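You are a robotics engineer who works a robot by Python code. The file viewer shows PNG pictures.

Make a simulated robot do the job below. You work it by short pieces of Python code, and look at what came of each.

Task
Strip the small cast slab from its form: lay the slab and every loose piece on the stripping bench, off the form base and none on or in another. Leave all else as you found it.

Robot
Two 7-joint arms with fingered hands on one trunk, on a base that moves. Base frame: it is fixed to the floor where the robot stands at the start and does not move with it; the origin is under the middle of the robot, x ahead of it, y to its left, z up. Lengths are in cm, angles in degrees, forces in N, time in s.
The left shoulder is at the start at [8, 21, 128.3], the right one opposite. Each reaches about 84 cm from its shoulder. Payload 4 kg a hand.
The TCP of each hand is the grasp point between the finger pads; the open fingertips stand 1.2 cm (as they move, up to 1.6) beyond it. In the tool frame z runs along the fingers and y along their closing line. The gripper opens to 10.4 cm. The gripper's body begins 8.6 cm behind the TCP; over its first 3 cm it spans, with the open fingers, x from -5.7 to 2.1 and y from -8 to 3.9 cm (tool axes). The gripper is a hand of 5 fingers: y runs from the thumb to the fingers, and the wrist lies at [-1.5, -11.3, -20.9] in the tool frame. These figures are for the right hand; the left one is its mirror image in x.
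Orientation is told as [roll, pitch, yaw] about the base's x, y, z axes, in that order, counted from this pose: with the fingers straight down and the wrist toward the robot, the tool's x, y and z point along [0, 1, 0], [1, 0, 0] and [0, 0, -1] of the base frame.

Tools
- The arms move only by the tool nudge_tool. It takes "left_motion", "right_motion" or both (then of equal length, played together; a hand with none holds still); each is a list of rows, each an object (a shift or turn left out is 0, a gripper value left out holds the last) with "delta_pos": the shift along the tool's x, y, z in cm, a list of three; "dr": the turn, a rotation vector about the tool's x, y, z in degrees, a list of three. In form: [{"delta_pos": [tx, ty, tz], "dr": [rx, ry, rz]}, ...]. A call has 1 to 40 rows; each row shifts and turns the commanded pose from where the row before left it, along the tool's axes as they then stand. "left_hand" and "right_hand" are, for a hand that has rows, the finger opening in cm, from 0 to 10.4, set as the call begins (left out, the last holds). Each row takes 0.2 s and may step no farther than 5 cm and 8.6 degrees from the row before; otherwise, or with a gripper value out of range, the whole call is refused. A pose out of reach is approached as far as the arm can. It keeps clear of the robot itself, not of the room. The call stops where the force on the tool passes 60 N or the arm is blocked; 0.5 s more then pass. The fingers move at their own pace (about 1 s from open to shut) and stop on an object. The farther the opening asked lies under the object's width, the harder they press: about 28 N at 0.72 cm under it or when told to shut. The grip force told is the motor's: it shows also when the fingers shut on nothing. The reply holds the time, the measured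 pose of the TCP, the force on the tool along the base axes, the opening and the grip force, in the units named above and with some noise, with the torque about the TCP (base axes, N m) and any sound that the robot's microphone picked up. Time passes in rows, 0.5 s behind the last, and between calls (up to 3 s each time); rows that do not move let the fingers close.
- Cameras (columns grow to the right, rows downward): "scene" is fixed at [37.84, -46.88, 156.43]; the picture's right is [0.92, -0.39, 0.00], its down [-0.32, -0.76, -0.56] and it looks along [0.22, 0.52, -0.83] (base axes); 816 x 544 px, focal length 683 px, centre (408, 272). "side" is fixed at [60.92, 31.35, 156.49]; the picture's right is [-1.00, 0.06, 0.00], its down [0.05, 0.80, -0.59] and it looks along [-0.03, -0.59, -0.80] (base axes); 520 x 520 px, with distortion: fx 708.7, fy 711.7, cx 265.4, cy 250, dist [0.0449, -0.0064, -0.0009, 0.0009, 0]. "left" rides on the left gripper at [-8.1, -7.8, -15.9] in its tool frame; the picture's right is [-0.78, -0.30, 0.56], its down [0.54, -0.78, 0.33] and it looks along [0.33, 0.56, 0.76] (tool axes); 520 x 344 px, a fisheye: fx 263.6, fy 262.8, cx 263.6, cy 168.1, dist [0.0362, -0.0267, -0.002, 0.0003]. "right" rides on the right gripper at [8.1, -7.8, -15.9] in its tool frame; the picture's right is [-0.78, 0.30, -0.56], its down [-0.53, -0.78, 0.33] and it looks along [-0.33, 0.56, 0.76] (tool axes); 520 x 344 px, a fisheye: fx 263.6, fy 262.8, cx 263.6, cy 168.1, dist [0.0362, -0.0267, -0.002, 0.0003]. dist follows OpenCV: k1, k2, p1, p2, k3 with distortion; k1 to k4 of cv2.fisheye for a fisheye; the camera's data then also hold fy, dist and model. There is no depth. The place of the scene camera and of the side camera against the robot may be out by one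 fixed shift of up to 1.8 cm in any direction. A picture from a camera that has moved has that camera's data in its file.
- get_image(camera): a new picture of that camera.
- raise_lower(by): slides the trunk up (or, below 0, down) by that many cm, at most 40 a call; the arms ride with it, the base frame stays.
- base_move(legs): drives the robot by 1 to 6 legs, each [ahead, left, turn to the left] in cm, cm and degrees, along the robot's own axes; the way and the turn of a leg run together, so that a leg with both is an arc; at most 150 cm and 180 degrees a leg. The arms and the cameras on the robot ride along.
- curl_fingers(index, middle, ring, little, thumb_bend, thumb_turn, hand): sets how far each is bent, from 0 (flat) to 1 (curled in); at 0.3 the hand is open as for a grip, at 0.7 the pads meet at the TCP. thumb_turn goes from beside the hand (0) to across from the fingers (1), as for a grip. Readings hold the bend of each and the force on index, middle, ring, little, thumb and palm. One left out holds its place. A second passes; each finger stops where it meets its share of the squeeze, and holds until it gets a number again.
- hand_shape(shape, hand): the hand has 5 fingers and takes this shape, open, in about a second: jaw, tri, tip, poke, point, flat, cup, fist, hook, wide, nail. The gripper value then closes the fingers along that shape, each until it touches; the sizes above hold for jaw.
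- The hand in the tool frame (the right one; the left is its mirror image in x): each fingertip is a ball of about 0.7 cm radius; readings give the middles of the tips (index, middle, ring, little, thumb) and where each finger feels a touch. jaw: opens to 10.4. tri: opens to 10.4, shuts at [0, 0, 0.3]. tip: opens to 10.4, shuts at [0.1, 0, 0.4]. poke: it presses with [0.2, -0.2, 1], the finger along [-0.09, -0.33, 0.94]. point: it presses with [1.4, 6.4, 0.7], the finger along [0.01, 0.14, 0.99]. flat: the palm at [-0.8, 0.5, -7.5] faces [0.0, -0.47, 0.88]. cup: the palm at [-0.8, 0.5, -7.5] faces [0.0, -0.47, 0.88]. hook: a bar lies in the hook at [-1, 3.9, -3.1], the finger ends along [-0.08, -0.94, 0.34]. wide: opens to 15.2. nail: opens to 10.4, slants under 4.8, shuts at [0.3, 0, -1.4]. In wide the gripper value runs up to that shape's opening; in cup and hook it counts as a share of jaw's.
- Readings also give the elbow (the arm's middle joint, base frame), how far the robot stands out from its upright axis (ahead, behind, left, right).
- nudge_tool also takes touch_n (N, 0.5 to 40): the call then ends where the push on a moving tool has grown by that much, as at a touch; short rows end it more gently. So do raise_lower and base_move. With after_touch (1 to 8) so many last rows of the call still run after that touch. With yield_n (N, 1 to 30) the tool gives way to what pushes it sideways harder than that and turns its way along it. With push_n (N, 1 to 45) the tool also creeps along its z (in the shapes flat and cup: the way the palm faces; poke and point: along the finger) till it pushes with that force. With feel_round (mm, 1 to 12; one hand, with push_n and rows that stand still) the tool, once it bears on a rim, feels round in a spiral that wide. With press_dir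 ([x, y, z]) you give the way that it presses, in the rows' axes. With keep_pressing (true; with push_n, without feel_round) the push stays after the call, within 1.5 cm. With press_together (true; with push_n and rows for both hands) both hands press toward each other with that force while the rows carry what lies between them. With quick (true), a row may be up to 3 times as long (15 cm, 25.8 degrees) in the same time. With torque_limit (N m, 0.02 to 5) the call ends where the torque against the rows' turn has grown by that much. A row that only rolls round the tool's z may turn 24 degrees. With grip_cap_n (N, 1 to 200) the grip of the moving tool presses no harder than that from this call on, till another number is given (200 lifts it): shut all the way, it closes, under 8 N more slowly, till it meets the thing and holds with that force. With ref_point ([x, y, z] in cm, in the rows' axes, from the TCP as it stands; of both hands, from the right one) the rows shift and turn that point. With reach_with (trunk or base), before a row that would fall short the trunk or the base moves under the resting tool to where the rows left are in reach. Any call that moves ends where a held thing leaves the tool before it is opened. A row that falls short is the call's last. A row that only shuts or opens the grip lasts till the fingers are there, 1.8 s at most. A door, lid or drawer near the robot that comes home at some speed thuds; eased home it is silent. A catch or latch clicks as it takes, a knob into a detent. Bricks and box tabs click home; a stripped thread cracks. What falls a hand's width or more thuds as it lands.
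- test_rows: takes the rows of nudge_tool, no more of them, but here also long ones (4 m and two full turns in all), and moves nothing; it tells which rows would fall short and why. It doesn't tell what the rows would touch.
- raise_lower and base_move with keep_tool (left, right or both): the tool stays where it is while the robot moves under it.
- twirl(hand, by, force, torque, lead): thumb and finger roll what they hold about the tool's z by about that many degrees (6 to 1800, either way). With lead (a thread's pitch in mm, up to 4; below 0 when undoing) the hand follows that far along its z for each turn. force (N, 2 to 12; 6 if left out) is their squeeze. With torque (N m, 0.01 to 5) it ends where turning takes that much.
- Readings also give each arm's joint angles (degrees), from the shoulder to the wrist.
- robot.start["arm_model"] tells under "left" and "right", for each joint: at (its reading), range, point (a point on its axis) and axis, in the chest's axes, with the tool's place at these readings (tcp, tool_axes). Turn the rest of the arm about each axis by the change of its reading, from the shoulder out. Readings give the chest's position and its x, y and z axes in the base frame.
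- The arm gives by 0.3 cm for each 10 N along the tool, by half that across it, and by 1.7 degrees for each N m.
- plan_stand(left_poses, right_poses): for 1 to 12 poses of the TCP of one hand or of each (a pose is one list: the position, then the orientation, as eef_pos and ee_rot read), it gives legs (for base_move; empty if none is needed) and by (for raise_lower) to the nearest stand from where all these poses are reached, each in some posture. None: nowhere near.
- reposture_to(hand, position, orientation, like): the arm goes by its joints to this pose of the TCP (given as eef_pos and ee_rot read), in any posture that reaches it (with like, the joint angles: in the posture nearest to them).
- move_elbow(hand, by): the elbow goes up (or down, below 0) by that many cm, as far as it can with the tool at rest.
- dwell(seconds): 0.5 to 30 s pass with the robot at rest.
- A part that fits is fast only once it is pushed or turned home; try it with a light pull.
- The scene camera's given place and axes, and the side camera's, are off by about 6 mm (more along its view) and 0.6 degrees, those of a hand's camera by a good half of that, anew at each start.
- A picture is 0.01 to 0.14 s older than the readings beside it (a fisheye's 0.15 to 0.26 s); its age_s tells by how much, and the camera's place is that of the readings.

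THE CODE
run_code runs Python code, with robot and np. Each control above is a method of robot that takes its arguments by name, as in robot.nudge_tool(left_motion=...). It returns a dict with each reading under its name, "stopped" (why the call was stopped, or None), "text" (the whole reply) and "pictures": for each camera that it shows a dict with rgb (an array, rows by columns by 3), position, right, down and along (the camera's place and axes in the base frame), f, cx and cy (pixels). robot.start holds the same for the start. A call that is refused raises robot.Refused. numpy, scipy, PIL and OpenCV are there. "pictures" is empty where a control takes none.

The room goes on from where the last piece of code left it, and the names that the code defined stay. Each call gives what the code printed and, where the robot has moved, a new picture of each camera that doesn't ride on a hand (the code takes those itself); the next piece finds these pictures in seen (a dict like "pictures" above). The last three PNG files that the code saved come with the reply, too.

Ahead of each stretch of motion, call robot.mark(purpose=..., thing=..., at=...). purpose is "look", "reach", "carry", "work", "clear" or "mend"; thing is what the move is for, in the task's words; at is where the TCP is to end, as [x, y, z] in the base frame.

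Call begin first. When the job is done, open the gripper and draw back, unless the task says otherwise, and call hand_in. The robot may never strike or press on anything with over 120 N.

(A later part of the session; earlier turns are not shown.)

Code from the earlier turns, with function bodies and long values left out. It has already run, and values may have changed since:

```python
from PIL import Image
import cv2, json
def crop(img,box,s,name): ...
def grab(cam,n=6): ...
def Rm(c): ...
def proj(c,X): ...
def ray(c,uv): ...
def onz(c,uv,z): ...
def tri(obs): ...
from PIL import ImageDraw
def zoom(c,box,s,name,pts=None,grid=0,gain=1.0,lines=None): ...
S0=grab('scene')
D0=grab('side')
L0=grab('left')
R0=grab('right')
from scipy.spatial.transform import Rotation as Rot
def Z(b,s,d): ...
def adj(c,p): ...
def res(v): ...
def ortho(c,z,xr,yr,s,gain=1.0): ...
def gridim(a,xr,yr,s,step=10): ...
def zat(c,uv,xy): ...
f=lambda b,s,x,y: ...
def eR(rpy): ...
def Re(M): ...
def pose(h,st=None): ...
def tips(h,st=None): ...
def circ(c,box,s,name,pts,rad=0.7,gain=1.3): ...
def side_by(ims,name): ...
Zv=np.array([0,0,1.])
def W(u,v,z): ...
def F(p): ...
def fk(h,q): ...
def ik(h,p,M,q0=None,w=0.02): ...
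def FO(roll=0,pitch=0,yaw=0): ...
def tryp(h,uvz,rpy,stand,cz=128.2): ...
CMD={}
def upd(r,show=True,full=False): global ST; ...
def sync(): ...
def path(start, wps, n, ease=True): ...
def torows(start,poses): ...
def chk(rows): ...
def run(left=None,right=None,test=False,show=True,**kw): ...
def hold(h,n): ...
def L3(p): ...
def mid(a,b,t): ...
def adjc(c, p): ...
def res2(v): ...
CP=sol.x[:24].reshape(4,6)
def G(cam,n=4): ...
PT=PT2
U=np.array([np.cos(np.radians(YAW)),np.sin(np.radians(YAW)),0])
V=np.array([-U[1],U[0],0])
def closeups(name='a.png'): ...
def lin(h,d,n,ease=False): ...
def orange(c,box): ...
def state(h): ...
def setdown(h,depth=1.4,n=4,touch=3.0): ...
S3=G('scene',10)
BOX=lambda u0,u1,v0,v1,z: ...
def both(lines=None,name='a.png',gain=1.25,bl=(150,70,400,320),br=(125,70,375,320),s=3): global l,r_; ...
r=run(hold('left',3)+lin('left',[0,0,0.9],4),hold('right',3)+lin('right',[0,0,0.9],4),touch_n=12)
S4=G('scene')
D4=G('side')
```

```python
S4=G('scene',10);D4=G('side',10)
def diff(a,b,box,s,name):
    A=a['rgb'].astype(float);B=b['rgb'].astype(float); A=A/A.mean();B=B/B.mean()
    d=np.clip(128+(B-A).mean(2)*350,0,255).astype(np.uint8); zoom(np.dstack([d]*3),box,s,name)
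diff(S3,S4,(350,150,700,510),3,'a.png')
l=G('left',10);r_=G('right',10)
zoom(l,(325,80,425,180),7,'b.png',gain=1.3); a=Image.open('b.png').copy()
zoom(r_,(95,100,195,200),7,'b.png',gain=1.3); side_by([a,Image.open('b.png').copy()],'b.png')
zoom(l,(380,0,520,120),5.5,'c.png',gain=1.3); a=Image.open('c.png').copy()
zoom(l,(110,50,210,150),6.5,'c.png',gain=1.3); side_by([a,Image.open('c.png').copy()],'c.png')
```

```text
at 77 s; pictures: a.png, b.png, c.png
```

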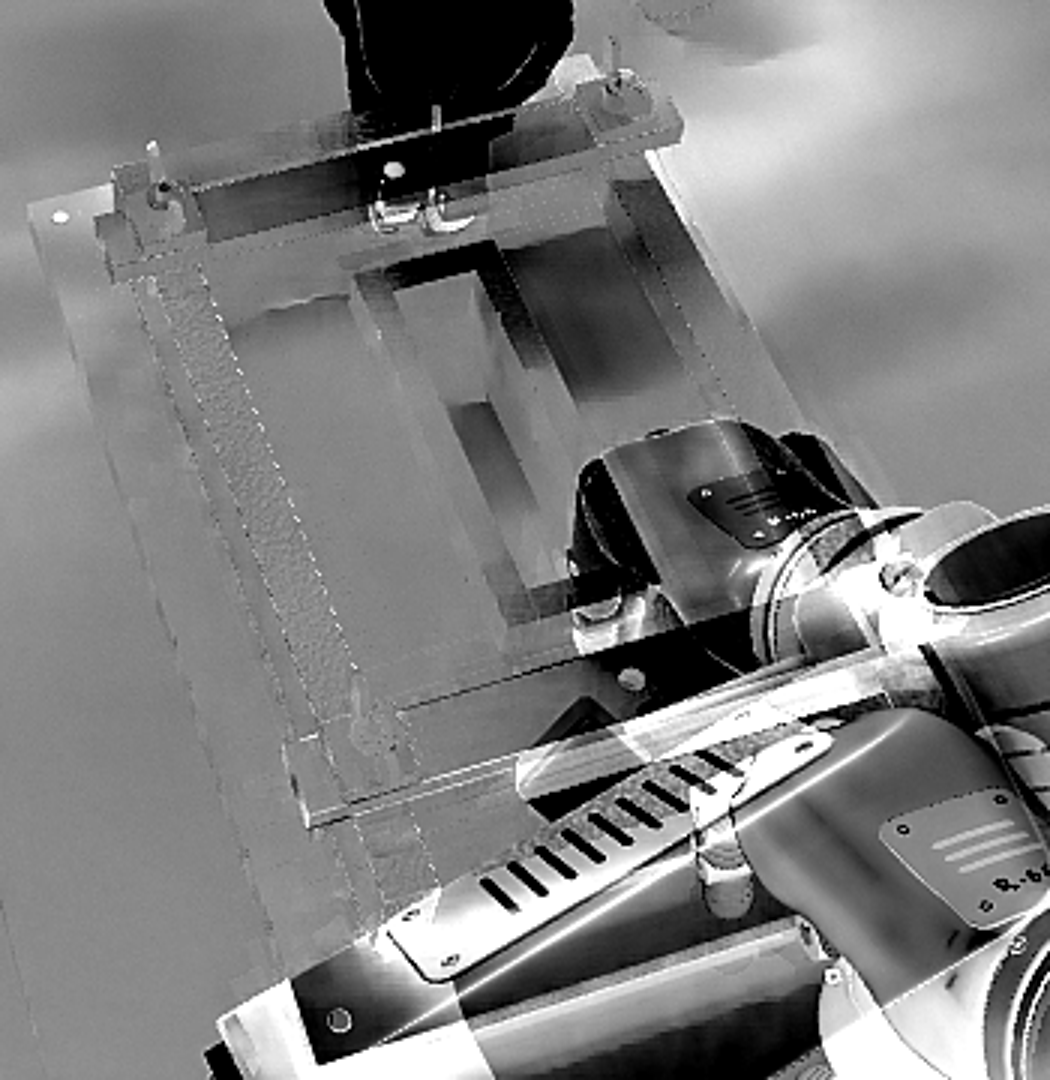

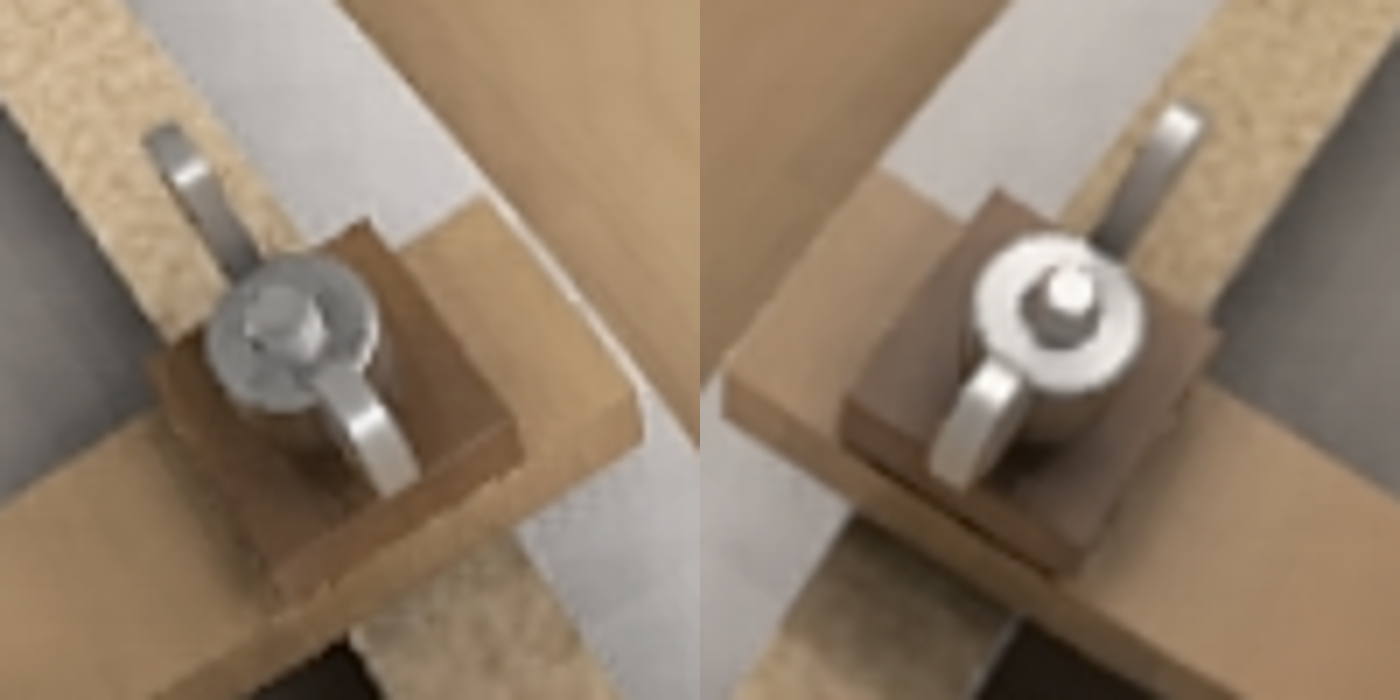

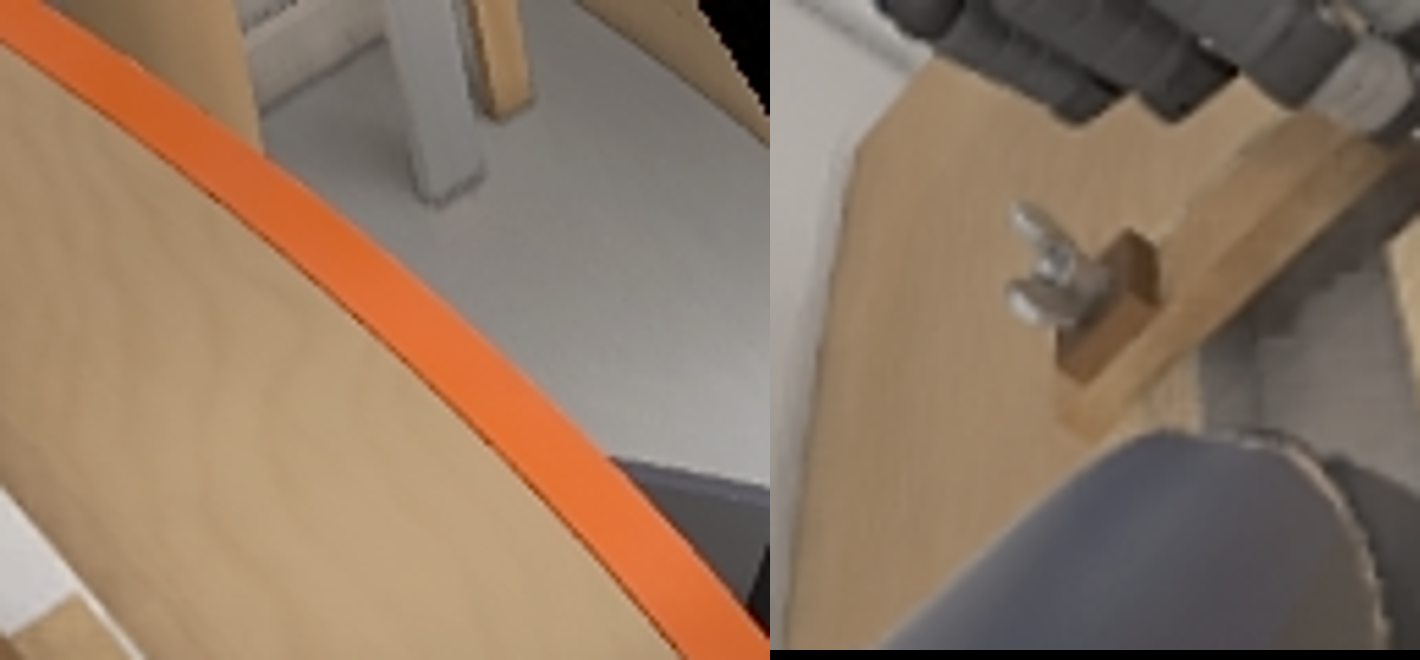

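```python
def plane_img(c,O,A,B,ar,br,s,gain=1.3):
    a=np.arange(ar[0],ar[1],1/s); b=np.arange(br[1],br[0],-1/s); AA,BB=np.meshgrid(a,b)
    X=O+AA.reshape(-1,1)*A+BB.reshape(-1,1)*B; uv=proj(c,X).astype(np.float32)
    im=np.clip(255*(c['rgb']/255.)**(1/gain),0,255).astype(np.uint8)
    o=Image.fromarray(cv2.remap(im,uv[:,0].reshape(AA.shape),uv[:,1].reshape(AA.shape),cv2.INTER_CUBIC)); d=ImageDraw.Draw(o)
    for x in np.arange(np.ceil(ar[0]),ar[1]):
        for y in np.arange(np.ceil(br[0]),br[1]):
            px,py=(x-ar[0])*s,(br[1]-y)*s; d.ellipse([px-1.5,py-1.5,px+1.5,py+1.5],fill=(0,255,0))
        d.text(((x-ar[0])*s,0),'%g'%x,fill=(255,255,0))
    for y in np.arange(np.ceil(br[0]),br[1]): d.text((0,(br[1]-y)*s),'%g'%y,fill=(255,255,0))
    return o
R0a=adjc(R0,CP[3]);L0a=adjc(L0,CP[2]);S0a=adjc(S0,CP[0]);D0a=adjc(D0,CP[1])
for k in('wNL','wNR','wFL','wFR'): print(k,F(PT[k]))
ims=[plane_img(c,W(u,v,0),-V,Zv,(-3.2,3.2),(91.5,98),70) for c,u,v in((R0a,-9.55,11.55),(L0a,9.55,11.55),(R0a,9.55,-11.55))]
side_by(ims,'a.png')
ims=[plane_img(c,W(u,v,z),-V,U,(-3.2,3.2),(-3.2,3.2),70) for c,u,v,z in((l,-9.55,11.55,95),(r_,-9.55,-11.55,95),(l,-9.55,11.55,96.3))]
side_by(ims,'b.png')
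ims=[plane_img(c,W(u,v,0),U,Zv,(-3.2,3.2),(91.5,98),70) for c,u,v in((S0a,-9.55,11.55),(D0a,-9.55,-11.55),(S0a,9.55,11.55))]
side_by(ims,'c.png')
```

```text
wNL [-9.52 11.51 95.12]
wNR [ -9.56 -11.53  95.21]
wFL [ 9.48 11.6  95.18]
wFR [  9.48 -11.48  95.14]
at 77 s; pictures: a.png, b.png, c.png
```

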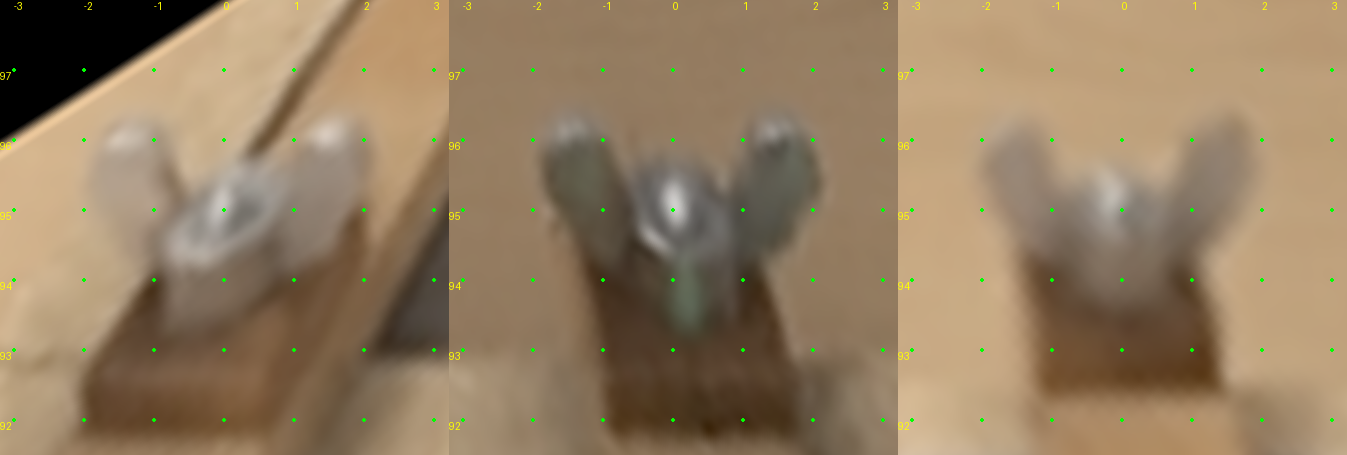

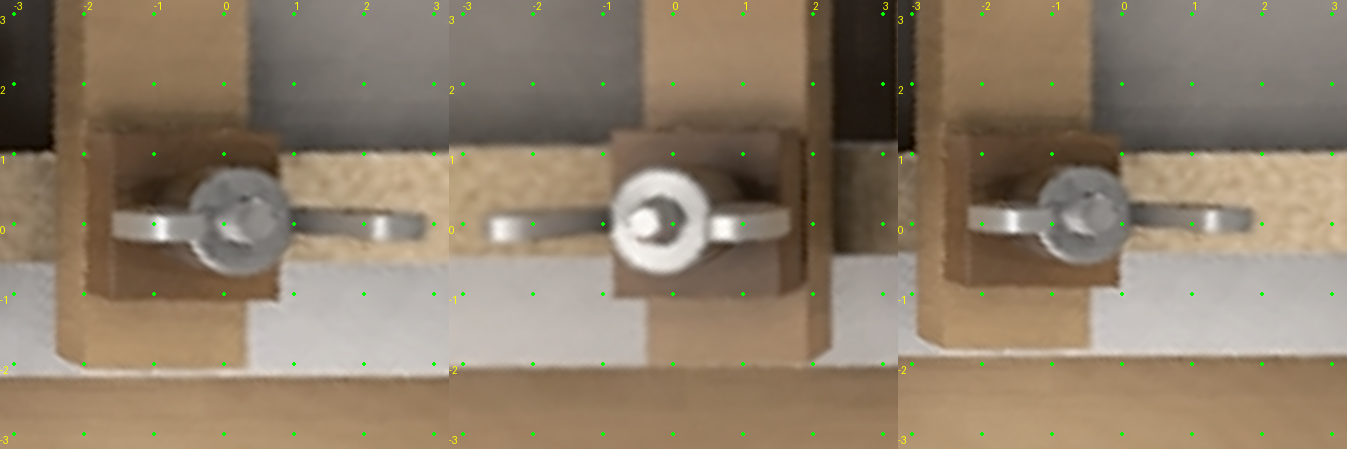

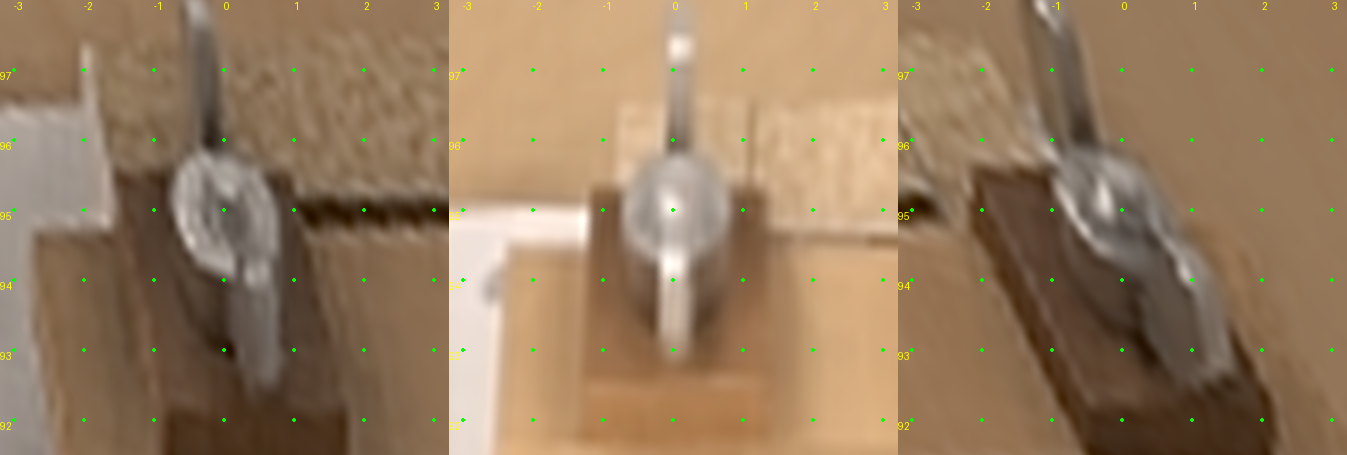

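```python
NUT={k:F(PT['w'+k])[:2] for k in('NL','NR','FL','FR')}
def nutpose(k,yaw,z,off=0.15,c=None):
    M=FO(0,0,yaw); c=NUT[k] if c is None else c
    return (W(c[0],c[1],z)-M[:,1]*off,M)
def turn(k,y0,y1,z0,z1,n,off=0.15,c=None):
    t=np.arange(1,n+1)/n; t=.7*t+.3*(3*t**2-2*t**3)
    return [nutpose(k,y0+(y1-y0)*a,z0+(z1-z0)*a,off,c) for a in t]
sync()
def approach(h,k,y0,y1,n=16):
    p0,M0=CMD[h]; e=nutpose(k,y1,97.6)
    return path(CMD[h],[(p0+Zv*3.2,FO(0,0,y0+(y1-y0)*.06)),((p0+e[0])/2*np.array([1,1,0])+Zv*99.0,FO(0,0,(y0+y1)/2)),(e[0]+Zv*1.2,FO(0,0,y0+(y1-y0)*.97)),e],n)
pl=approach('left','NL',-90,-180,18); pr=approach('right','NR',90,0,18)
tl=[nutpose('NL',-180,95.2)]+turn('NL',-180,0,95.2,95.3,12); tr=[nutpose('NR',0,95.2)]+turn('NR',0,180,95.2,95.3,12)
run(pl+tl,pr+tr,test=True)
for k,h in(('NR','right'),('FR','right'),('NL','left'),('FL','left')):
    print(k)
    for y in (-180,-135,-90,-45,0,45,90,135,180):
        tryp(h,(round(NUT[k][0],1),round(NUT[k][1],1),95.2),(0,0,y),(-52,6.2))
```

```text
{'left_motion': (np.float64(2.4), np.float64(17.19)), 'right_motion': (np.float64(2.4), np.float64(17.19))}
every row is in reach
left fingertips at the last pose, as now bent (base frame): [[57.1, -3.8, 95.0], [57.4, -2.1, 95.0], [55.2, -0.1, 102.0], [55.2, 1.2, 102.5], [53.7, -2.5, 95.1]]
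right fingertips at the last pose, as now bent (base frame): [[51.7, -26.3, 94.5], [51.9, -25.0, 94.4], [54.1, -23.5, 101.4], [54.2, -22.2, 102.0], [55.5, -26.0, 94.6]]
NR
r (np.float64(-9.6), np.float64(-11.5), 95.2) (0, 0, -180) err 12.09 [ 107  -62  -90   97  -80 -112  150] elbow [-38.  11. 114.]
r (np.float64(-9.6), np.float64(-11.5), 95.2) (0, 0, -135) err 6.34 [107 -64 -90  91 -98 -98 113] elbow [-38.  12. 115.]
r (np.float64(-9.6), np.float64(-11.5), 95.2) (0, 0, -90) err 0.00 [-74  62  90  93 -98 -80  74] elbow [-39.  11. 114.]
r (np.float64(-9.6), np.float64(-11.5), 95.2) (0, 0, -45) err 0.00 [-65  14  49 112 -42 -97  45] elbow [-43.  -9.  99.]
r (np.float64(-9.6), np.float64(-11.5), 95.2) (0, 0, 0) err 0.00 [ -9   2   5 120  -3 -86   3] elbow [-45. -15.  98.]
r (np.float64(-9.6), np.float64(-11.5), 95.2) (0, 0, 45) err 0.00 [ 75  36 -83 111  53 -77 -22] elbow [-41. -32. 104.]
r (np.float64(-9.6), np.float64(-11.5), 95.2) (0, 0, 90) err 0.00 [ 61  59 -85  92  92 -78 -65] elbow [-34. -38. 113.]
r (np.float64(-9.6), np.float64(-11.5), 95.2) (0, 0, 135) err 0.00 [  43   72  -92   74  109  -93 -105] elbow [-25. -36. 119.]
r (np.float64(-9.6), np.float64(-11.5), 95.2) (0, 0, 180) err 12.09 [ 107  -62  -90   97  -80 -112  150] elbow [-38.  11. 114.]
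FR
r (np.float64(9.5), np.float64(-11.5), 95.2) (0, 0, -180) err 6.06 [ -11   80   91   14  -90 -110  172] elbow [-16.  -7. 123.]
r (np.float64(9.5), np.float64(-11.5), 95.2) (0, 0, -135) err 2.50 [ -12   78   44    2  -64 -107  144] elbow [-16.  -7. 121.]
r (np.float64(9.5), np.float64(-11.5), 95.2) (0, 0, -90) err 0.00 [-33  68  63  37 -93 -88  91] elbow [-22.   2. 116.]
r (np.float64(9.5), np.float64(-11.5), 95.2) (0, 0, -45) err 0.00 [-43  53  58  68 -65 -69  36] elbow [-28.   2. 110.]
r (np.float64(9.5), np.float64(-11.5), 95.2) (0, 0, 0) err 0.00 [-31  43  48  78 -21 -72 -18] elbow [-28.  -3. 106.]
r (np.float64(9.5), np.float64(-11.5), 95.2) (0, 0, 45) err 0.00 [ 33  53 -53  64  60 -68 -33] elbow [-26. -29. 109.]
r (np.float64(9.5), np.float64(-11.5), 95.2) (0, 0, 90) err 0.00 [ 20  69 -53  29  85 -86 -90] elbow [-19. -26. 116.]
r (np.float64(9.5), np.float64(-11.5), 95.2) (0, 0, 135) err 3.26 [   3   79   42    2  -18 -104 -138] elbow [-15. -15. 121.]
r (np.float64(9.5), np.float64(-11.5), 95.2) (0, 0, 180) err 6.06 [ -11   80   91   14  -90 -110  172] elbow [-16.  -7. 123.]
NL
l (np.float64(-9.5), np.float64(11.5), 95.2) (0, 0, -180) err 0.00 [   9   78  -97   57  111 -102 -130] elbow [-16.  34. 122.]
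l (np.float64(-9.5), np.float64(11.5), 95.2) (0, 0, -135) err 0.00 [ 26  68 -85  72 105 -88 -91] elbow [-20.  41. 117.]
l (np.float64(-9.5), np.float64(11.5), 95.2) (0, 0, -90) err 0.00 [ 42  54 -82  93  81 -72 -47] elbow [-28.  45. 111.]
l (np.float64(-9.5), np.float64(11.5), 95.2) (0, 0, -45) err 0.00 [ 49  40 -85 110  39 -72   5] elbow [-33.  43. 105.]
l (np.float64(-9.5), np.float64(11.5), 95.2) (0, 0, 0) err 0.00 [-41  10  10 113 -19 -89  24] elbow [-42.  25.  98.]
l (np.float64(-9.5), np.float64(11.5), 95.2) (0, 0, 45) err 0.00 [-81  30  52  98 -60 -97  56] elbow [-44.  13. 102.]
l (np.float64(-9.5), np.float64(11.5), 95.2) (0, 0, 90) err 0.00 [ -79   69   89   77 -106  -88   94] elbow [-41.  -1. 117.]
l (np.float64(-9.5), np.float64(11.5), 95.2) (0, 0, 135) err 0.00 [ -61   79  100   60 -111 -103  135] elbow [-32.   0. 123.]
l (np.float64(-9.5), np.float64(11.5), 95.2) (0, 0, 180) err 0.00 [   9   78  -97   57  111 -102 -130] elbow [-16.  34. 122.]
FL
l (np.float64(9.5), np.float64(11.6), 95.2) (0, 0, -180) err 6.61 [ -14   80  -44    2   53 -109 -164] elbow [-16.  21. 122.]
l (np.float64(9.5), np.float64(11.6), 95.2) (0, 0, -135) err 3.60 [  -7   78  -24    2   53  -98 -127] elbow [-15.  24. 120.]
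l (np.float64(9.5), np.float64(11.6), 95.2) (0, 0, -90) err 0.00 [  7  67 -48  31  79 -80 -78] elbow [-18.  32. 115.]
l (np.float64(9.5), np.float64(11.6), 95.2) (0, 0, -45) err 0.00 [ 18  53 -52  64  51 -65 -18] elbow [-23.  36. 109.]
l (np.float64(9.5), np.float64(11.6), 95.2) (0, 0, 0) err 0.00 [-41  44  39  72 -29 -70   2] elbow [-30.  13. 106.]
l (np.float64(9.5), np.float64(11.6), 95.2) (0, 0, 45) err 0.00 [-49  59  54  54 -74 -74  56] elbow [-29.   7. 112.]
l (np.float64(9.5), np.float64(11.6), 95.2) (0, 0, 90) err 0.10 [-27  77   1   2 -34 -97 118] elbow [-19.  14. 120.]
l (np.float64(9.5), np.float64(11.6), 95.2) (0, 0, 135) err 5.24 [ -23   79   18    2  -32 -108  155] elbow [-18.  16. 121.]
l (np.float64(9.5), np.float64(11.6), 95.2) (0, 0, 180) err 6.61 [ -14   80  -43    2   53 -109 -164] elbow [-16.  21. 121.]
at 77 s; pictures: scene, side
```

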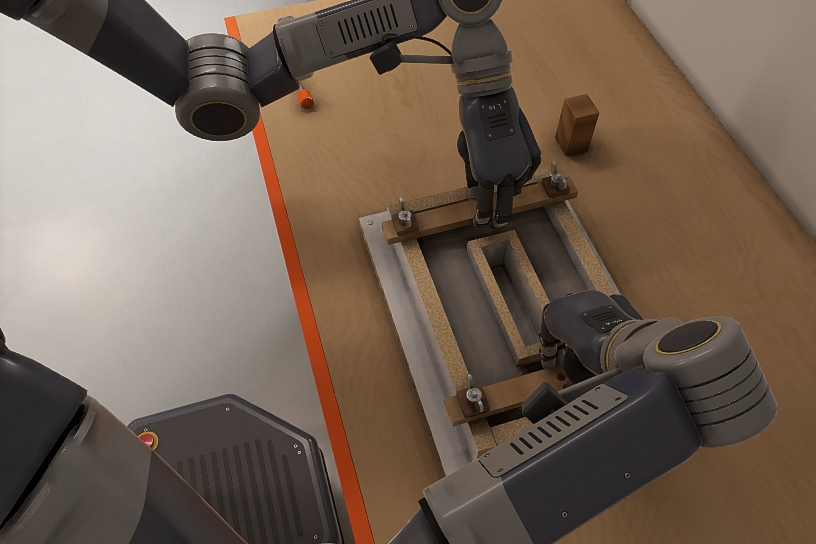

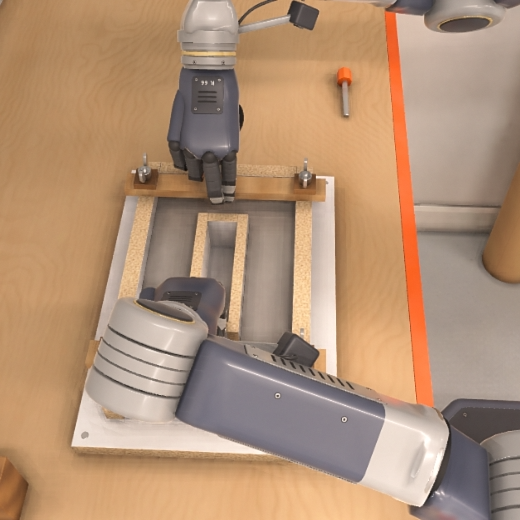

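```python
robot.mark(purpose='clear',thing='cross bars',at=L3(W(0,-11.5,97)))
r=run(hold('left',1),hold('right',1),left_hand=3.3,right_hand=3.3); sync()
robot.mark(purpose='reach',thing='near wing nuts on the cross bars',at=L3(nutpose('NR',0,95.2)[0]))
pl=approach('left','NL',-90,-180,17); pr=approach('right','NR',90,0,17)
print(chk(torows(CMD['left'],pl)),chk(torows(CMD['right'],pr)))
r=run(pl,pr)
def nutlines(k,ang=0,dz=0):
    c=W(*NUT[k],0); a=np.radians(ang); d=np.cos(a)*V-np.sin(a)*U
    ring=[c+Zv*(95.0+dz)+.72*(np.cos(t)*U+np.sin(t)*V) for t in np.linspace(0,2*np.pi,13)]
    L=list(zip(ring[:-1],ring[1:]))
    for s in(1,-1):
        pts=[c+s*d*r_+Zv*(z+dz) for r_,z in((.72,95.0),(1.1,96.1),(1.55,96.3),(2.0,95.7),(1.4,94.4))]
        L+=list(zip(pts[:-1],pts[1:]))
    return L
both(nutlines('NL')+nutlines('NR'),bl=(220,150,350,280),br=(180,150,310,280),s=5.5)
```

```text
t 79.3 stopped: None
  left uvz [-0.34 11.86 93.25] rpy [  0.1   0.1 -89.6] F [0.0, 0.8, 0.7] M [0.0, 0.03, -0.01] w 3.25 grip 0.2 ff [0.0, 0.1, 0.0, 0.0, 0.0, 0.0] q [  3  39 -14  68  46 -97 -71] elb [-27.  29. 104.]
  right uvz [ -0.08 -11.09  93.69] rpy [ 0.   0.  90.1] F [0.7, -0.5, -0.8] M [0.0, 0.01, 0.01] w 3.2 grip 0.1 ff [0.0, 0.1, 0.0, 0.1, 0.4, 0.1] q [ 37  50 -54  66  75 -91 -75] elb [-27. -29. 108.]
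  >> left joints allow a turn about the tool's z of: [100.0, -240.0] | right joints allow a turn about the tool's z of: [160.0, -100.0]
(np.float64(1.6), np.float64(6.87)) (np.float64(1.62), np.float64(6.87))
t 83.8 stopped: None
  left uvz [-9.   11.42 97.53] rpy [  0.3  -0.1 180. ] F [-0.3, 0.6, 0.3] M [0.01, -0.03, 0.03] w 3.25 grip 0.2 ff [0.1, 0.0, 0.0, 0.0, 0.0, 0.0] q [   9   70  -78   59   96 -114 -126] elb [-17.  34. 118.]
  right uvz [ -9.72 -11.9   97.47] rpy [-0.1 -0.1 -0. ] F [0.1, 0.7, 0.6] M [-0.02, -0.01, 0.0] w 3.2 grip 0.0 ff [0.1, 0.2, 0.0, 0.0, 0.0, 0.0] q [ 56  11 -64 123   4 -91  12] elb [-43. -19.  99.]
  >> left joints allow a turn about the tool's z of: [60.0, -200.0] | right joints allow a turn about the tool's z of: [50.0, -230.0]
at 84 s; pictures: scene, side, a.png
```

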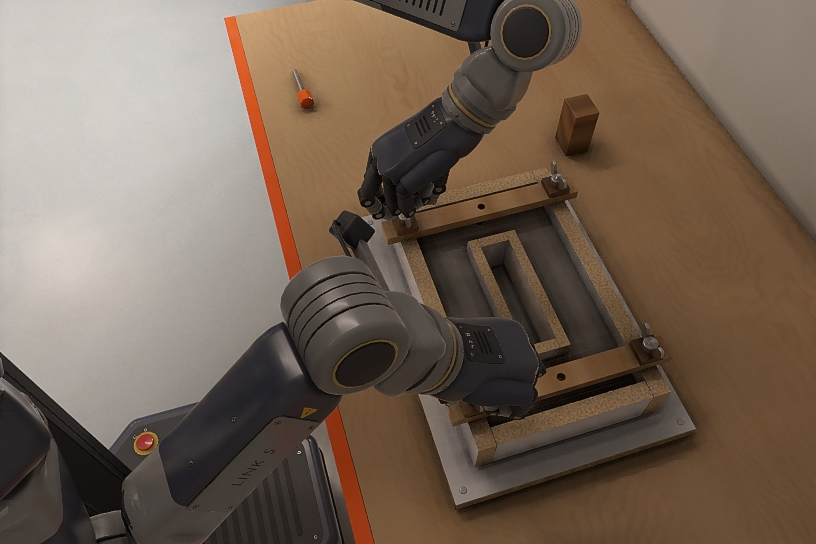

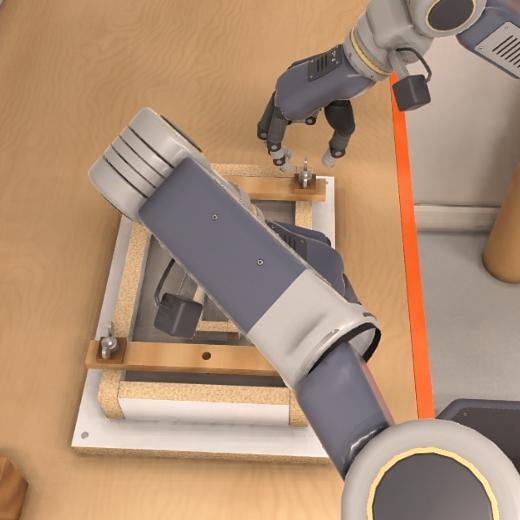

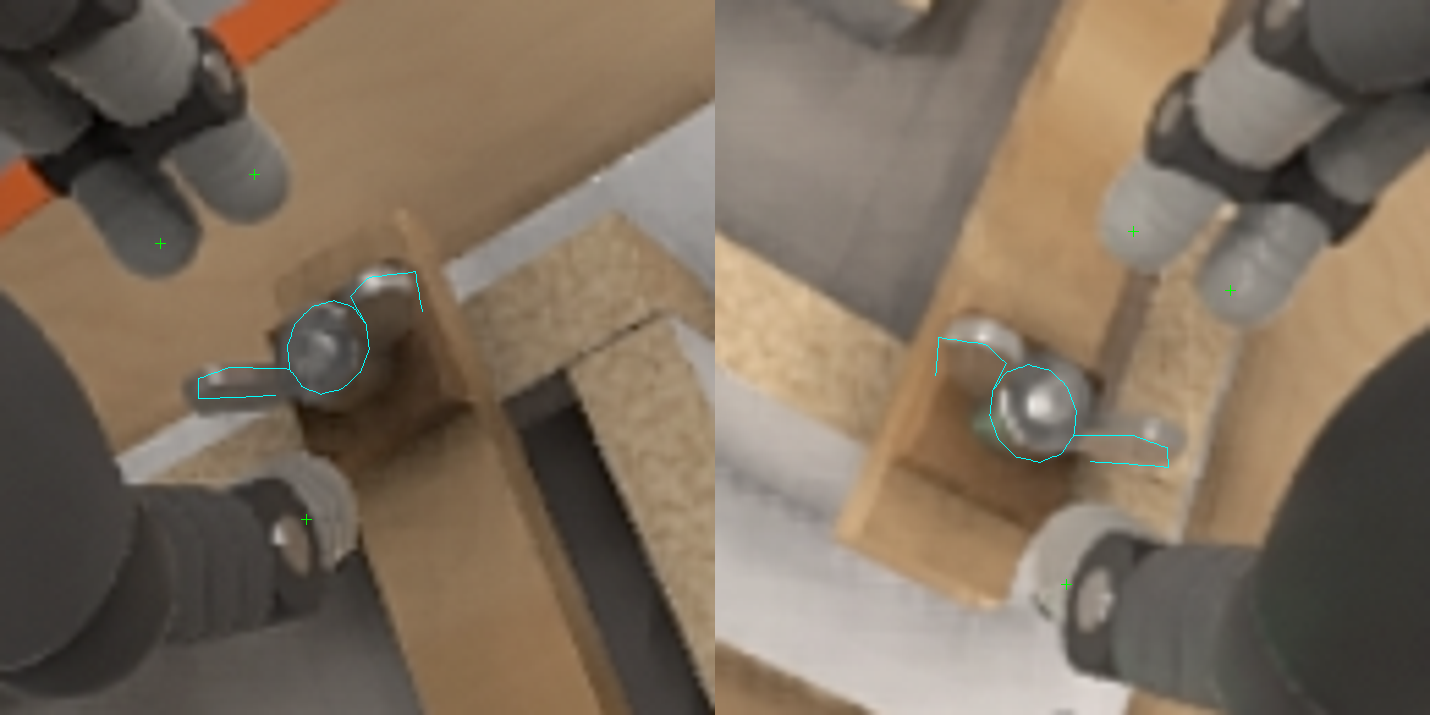

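```python
sync()
NUT['NR']=NUT['NR']+np.array([0.05,0.0])
r=run(path(CMD['left'],[nutpose('NL',-180,95.2)],4),path(CMD['right'],[nutpose('NR',0,95.2)],4))
r=run(hold('left',1),hold('right',1),left_hand=0,right_hand=0,grip_cap_n=15)
for h in('left','right'): print(r[h+'_fingertips'],r.get(h+'_touch'),r[h+'_bend'])
both(None,bl=(200,150,330,280),br=(195,150,325,280),s=5.5)
```

```text
t 85.1 stopped: None
  left uvz [-9.35 11.43 95.34] rpy [  0.3  -0.1 180. ] F [-0.7, 0.2, -0.4] M [-0.01, 0.02, -0.04] w 3.25 grip 0.0 ff [0.0, 0.0, 0.0, 0.0, 0.0, 0.1] q [   9   72  -86   58  102 -108 -128] elb [-17.  34. 119.]
  right uvz [ -9.59 -11.55  95.27] rpy [ 0.  -0.1 -0. ] F [0.3, 0.3, -0.1] M [-0.03, 0.0, -0.01] w 3.2 grip 0.0 ff [0.0, 0.0, 0.0, 0.0, 0.0, 0.1] q [ 59   5 -65 121   0 -86   8] elb [-45. -17.  98.]
  >> left joints allow a turn about the tool's z of: [60.0, -210.0] | right joints allow a turn about the tool's z of: [50.0, -230.0]
t 87.3 stopped: None
  left uvz [-9.4  11.45 95.33] rpy [ -0.3  -0.1 180. ] F [0.7, 0.7, -1.2] M [0.02, 0.01, 0.02] w 0.69 grip 11.1 ff [4.7, 3.8, 0.0, 0.0, 7.8, 0.0] q [   9   72  -86   58  102 -108 -127] elb [-16.  34. 119.]
  right uvz [ -9.58 -11.51  95.27] rpy [-0.1 -0.1 -0. ] F [-0.4, -0.5, -1.1] M [0.03, -0.02, 0.0] w 0.64 grip 10.9 ff [5.1, 5.3, 0.0, 0.0, 9.5, 0.1] q [ 59   5 -65 121   0 -86   8] elb [-45. -17.  99.]
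  >> left joints allow a turn about the tool's z of: [60.0, -210.0] | right joints allow a turn about the tool's z of: [50.0, -230.0]
[[-1.0, 1.03, 0.42], [1.06, 0.84, 0.25], [2.49, -0.74, -6.34], [3.64, -0.73, -6.83], [-0.05, -1.19, 0.27]] [[-0.65, 0.68, 0.45], [0.53, 0.56, 0.32], None, None, [0.02, -0.58, 0.32]] [0.67, 0.7, 1.0, 1.0, 0.66, 1.0]
[[0.9, 0.84, 0.4], [-0.88, 0.96, 0.37], [-2.35, -0.53, -6.36], [-3.62, -0.74, -6.92], [0.02, -1.29, 0.23]] [[0.52, 0.51, 0.32], [-0.51, 0.48, 0.38], None, None, [0.07, -0.7, 0.27]] [0.68, 0.69, 1.0, 1.0, 0.65, 1.0]
at 87 s; pictures: scene, side, a.png
```

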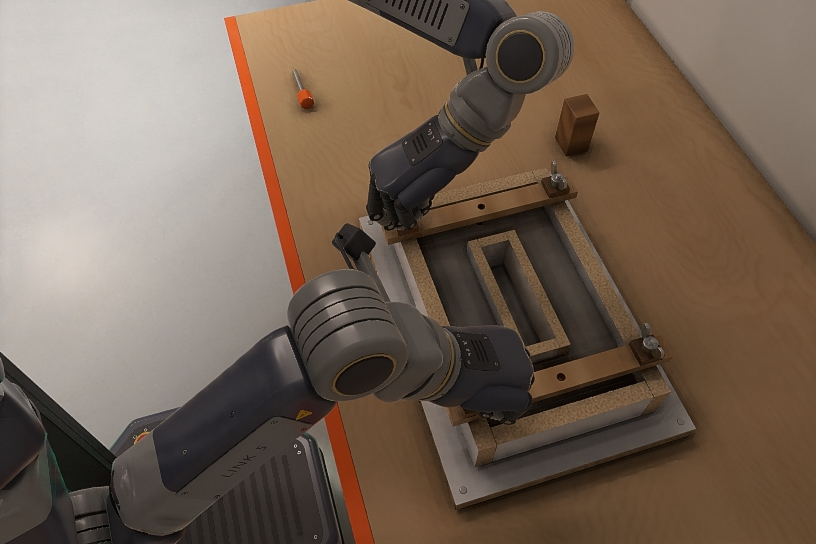

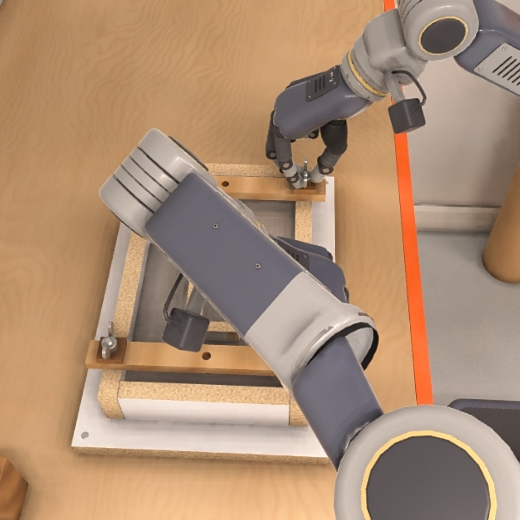

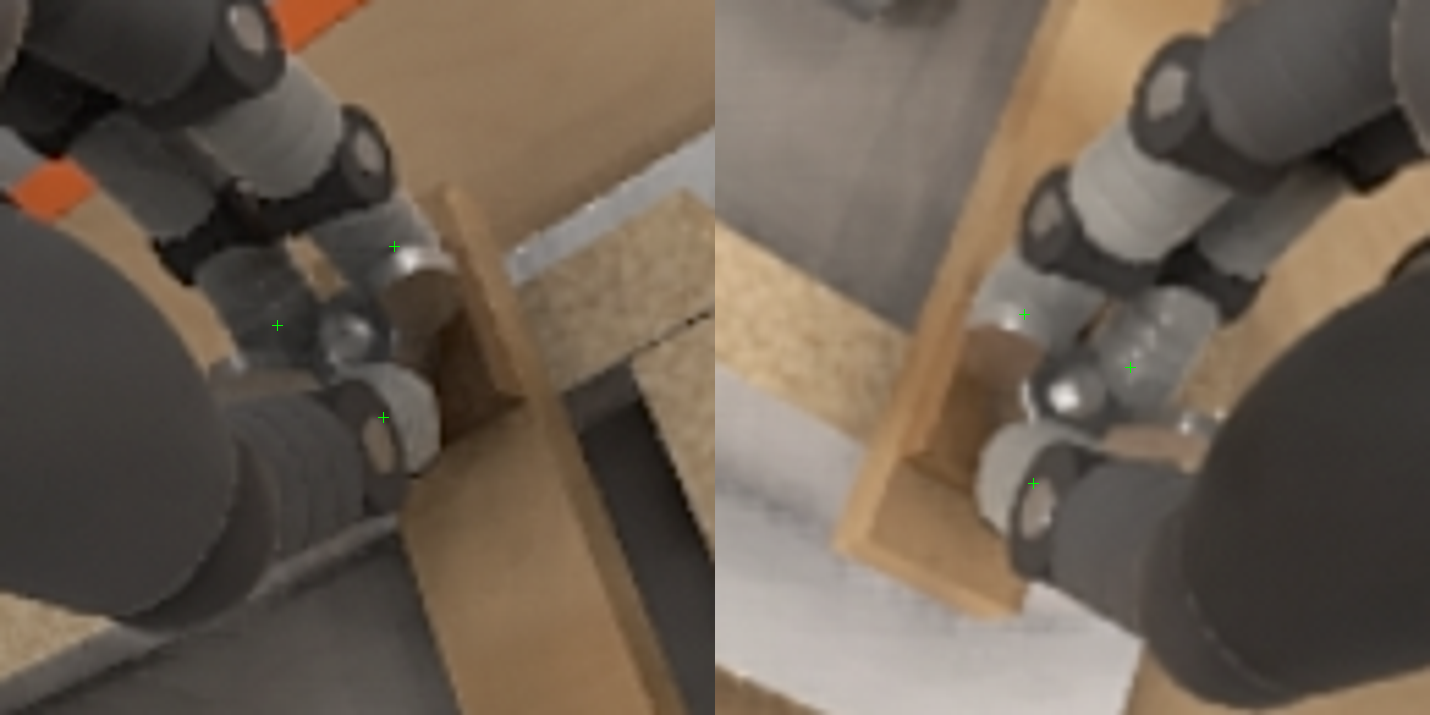

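```python
def roll(h,steps,dz=0.0):
    p,M=CMD[h]; out=[]; tot=sum(abs(s) for s in steps); a=0;b=0
    for s in steps:
        a+=s; b+=abs(s); out.append((p-M[:,2]*dz*b/tot,M@Rot.from_euler('z',-a,degrees=True).as_matrix()))
    return out
robot.mark(purpose='work',thing='near wing nuts: undo them',at=L3(pose('right')[0]))
st=[4,6,8,10,12,12,8]
r=run(roll('left',st),roll('right',st),torque_limit=0.5)
for h in('left','right'): print(r[h+'_fingertips'],r.get(h+'_touch'))
both(None,bl=(200,150,330,280),br=(195,150,325,280),s=5.5)
```

```text
t 89.1 stopped: None
  left uvz [-9.48 11.6  95.3 ] rpy [  -0.3    0.1 -120.3] F [-2.1, 6.1, 0.9] M [0.02, 0.0, -0.11] w 0.77 grip 14.9 ff [7.6, 7.2, 0.0, 0.1, 13.6, 0.0] q [ 32  64 -83  80  99 -82 -76] elb [-22.  43. 115.]
  right uvz [ -9.64 -11.62  95.36] rpy [-0.3  0.  59.8] F [5.9, -0.8, 0.0] M [0.03, -0.07, -0.14] w 0.46 grip 15.2 ff [11.9, 7.2, 0.0, 0.0, 13.0, 0.0] q [ 62  27 -60 106  54 -92 -45] elb [-40. -27. 101.]
  >> left joints allow a turn about the tool's z of: [120.0, -150.0] | right joints allow a turn about the tool's z of: [110.0, -170.0]
[[-0.83, 0.81, 0.26], [0.84, 1.03, 0.38], [2.48, -0.4, -6.57], [3.71, -0.55, -7.12], [0.21, -1.24, 0.21]] [[-0.51, 0.5, 0.23], [0.95, 0.71, 0.32], None, None, [0.21, -0.62, 0.34]]
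[[0.82, 0.96, 0.52], [-0.87, 0.69, 0.23], [-2.52, -0.43, -6.53], [-3.67, -0.64, -7.13], [0.21, -1.11, 0.22]] [[0.92, 0.67, 0.5], [-0.59, 0.37, 0.61], None, None, [0.23, -0.5, 0.31]]
at 89 s; pictures: scene, side, a.png
```

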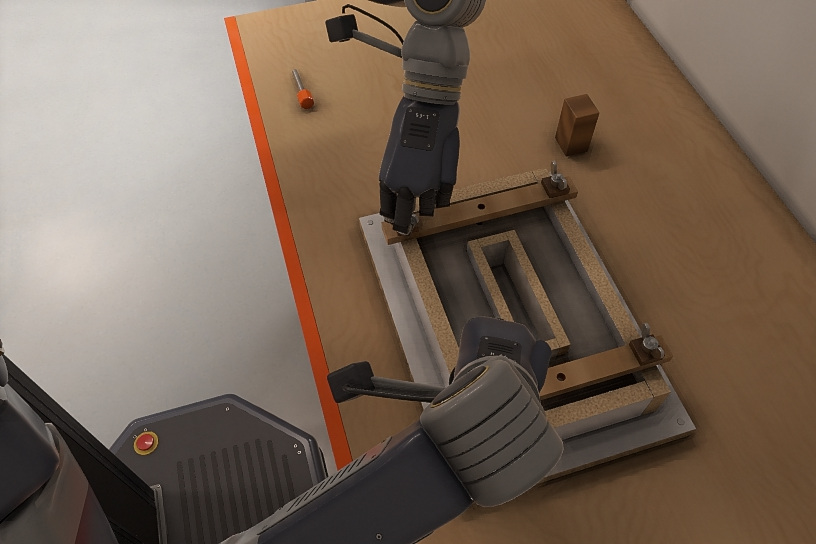

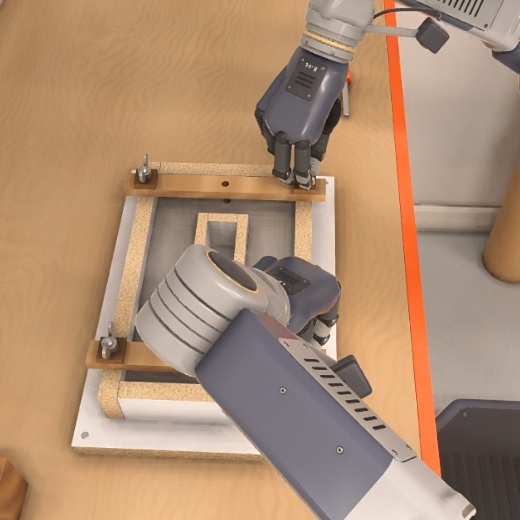

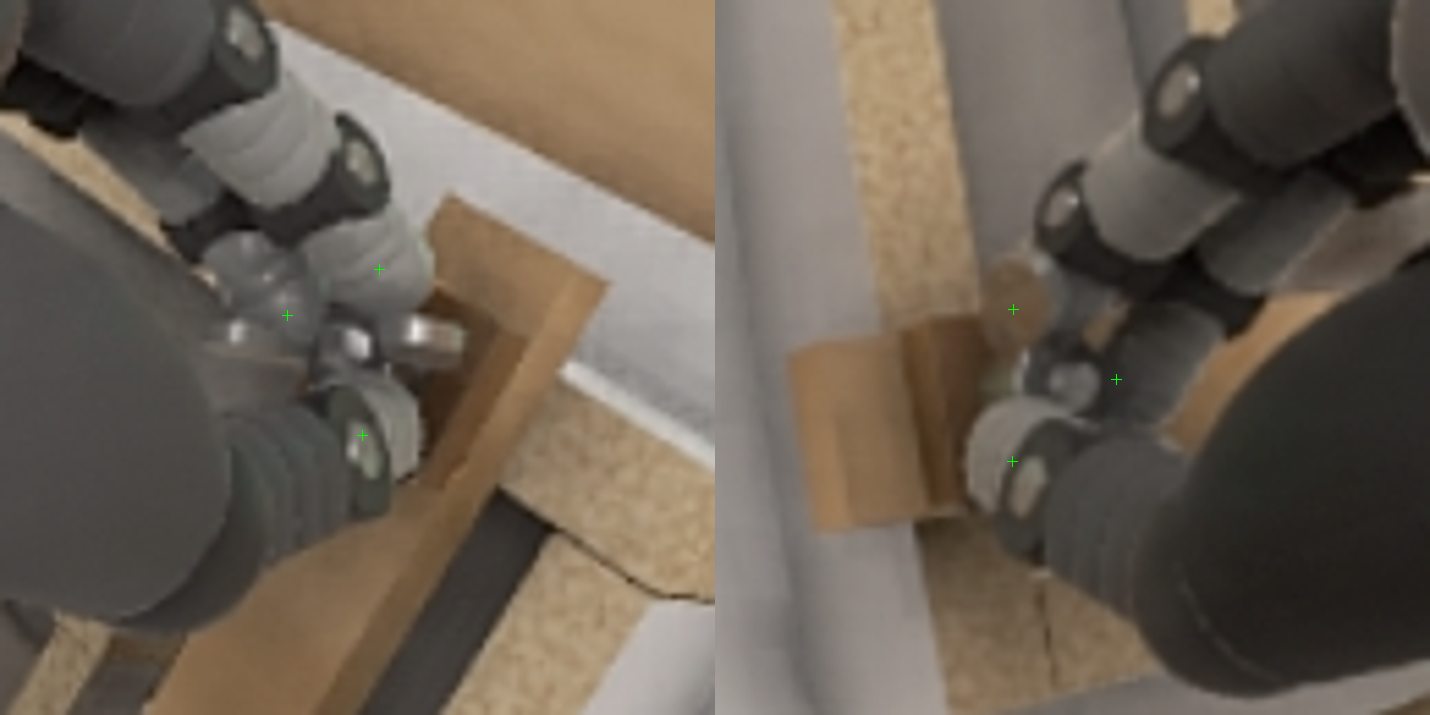

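```python
st=[8,13,16,17,17,17,15,11,6]
r=run(roll('left',st),roll('right',st),torque_limit=0.5)
for h in('left','right'): print(r[h+'_fingertips'],r.get(h+'_touch'))
both(None,bl=(200,150,330,280),br=(195,150,325,280),s=5.5)
```

```text
t 91.4 stopped: None
  left uvz [-9.52 11.53 95.51] rpy [-0.1 -0.2 -0.2] F [-2.0, 3.5, -0.1] M [-0.01, 0.01, -0.07] w 0.72 grip 15.1 ff [5.4, 8.5, 0.0, 0.0, 13.5, 0.0] q [ 34  39 -88 113   7 -94  63] elb [-29.  40. 105.]
  right uvz [ -9.61 -11.41  95.33] rpy [  -0.1    0.1 -179.9] F [2.7, 2.5, 0.6] M [0.04, -0.01, -0.05] w 0.6 grip 14.8 ff [6.3, 4.0, 0.0, 0.0, 11.7, 0.1] q [  29   77  -97   68  105 -107 -139] elb [-20. -31. 122.]
  >> left joints allow a turn about the tool's z of: [240.0, -30.0] | right joints allow a turn about the tool's z of: [230.0, -50.0]
[[-0.92, 0.8, 0.26], [0.75, 0.91, 0.25], [2.48, -0.4, -6.57], [3.71, -0.55, -7.12], [-0.08, -1.07, 0.3]] [[-0.64, 0.41, 0.32], [0.59, 0.43, 0.72], None, None, [-0.08, -0.61, 0.26]]
[[0.73, 0.77, 0.39], [-0.87, 0.69, 0.23], [-2.52, -0.43, -6.53], [-3.67, -0.64, -7.13], [-0.1, -1.28, 0.26]] [[0.88, 0.33, 0.41], [-0.61, 0.44, 0.25], None, None, [-0.07, -0.67, 0.19]]
at 91 s; pictures: scene, side, a.png
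```

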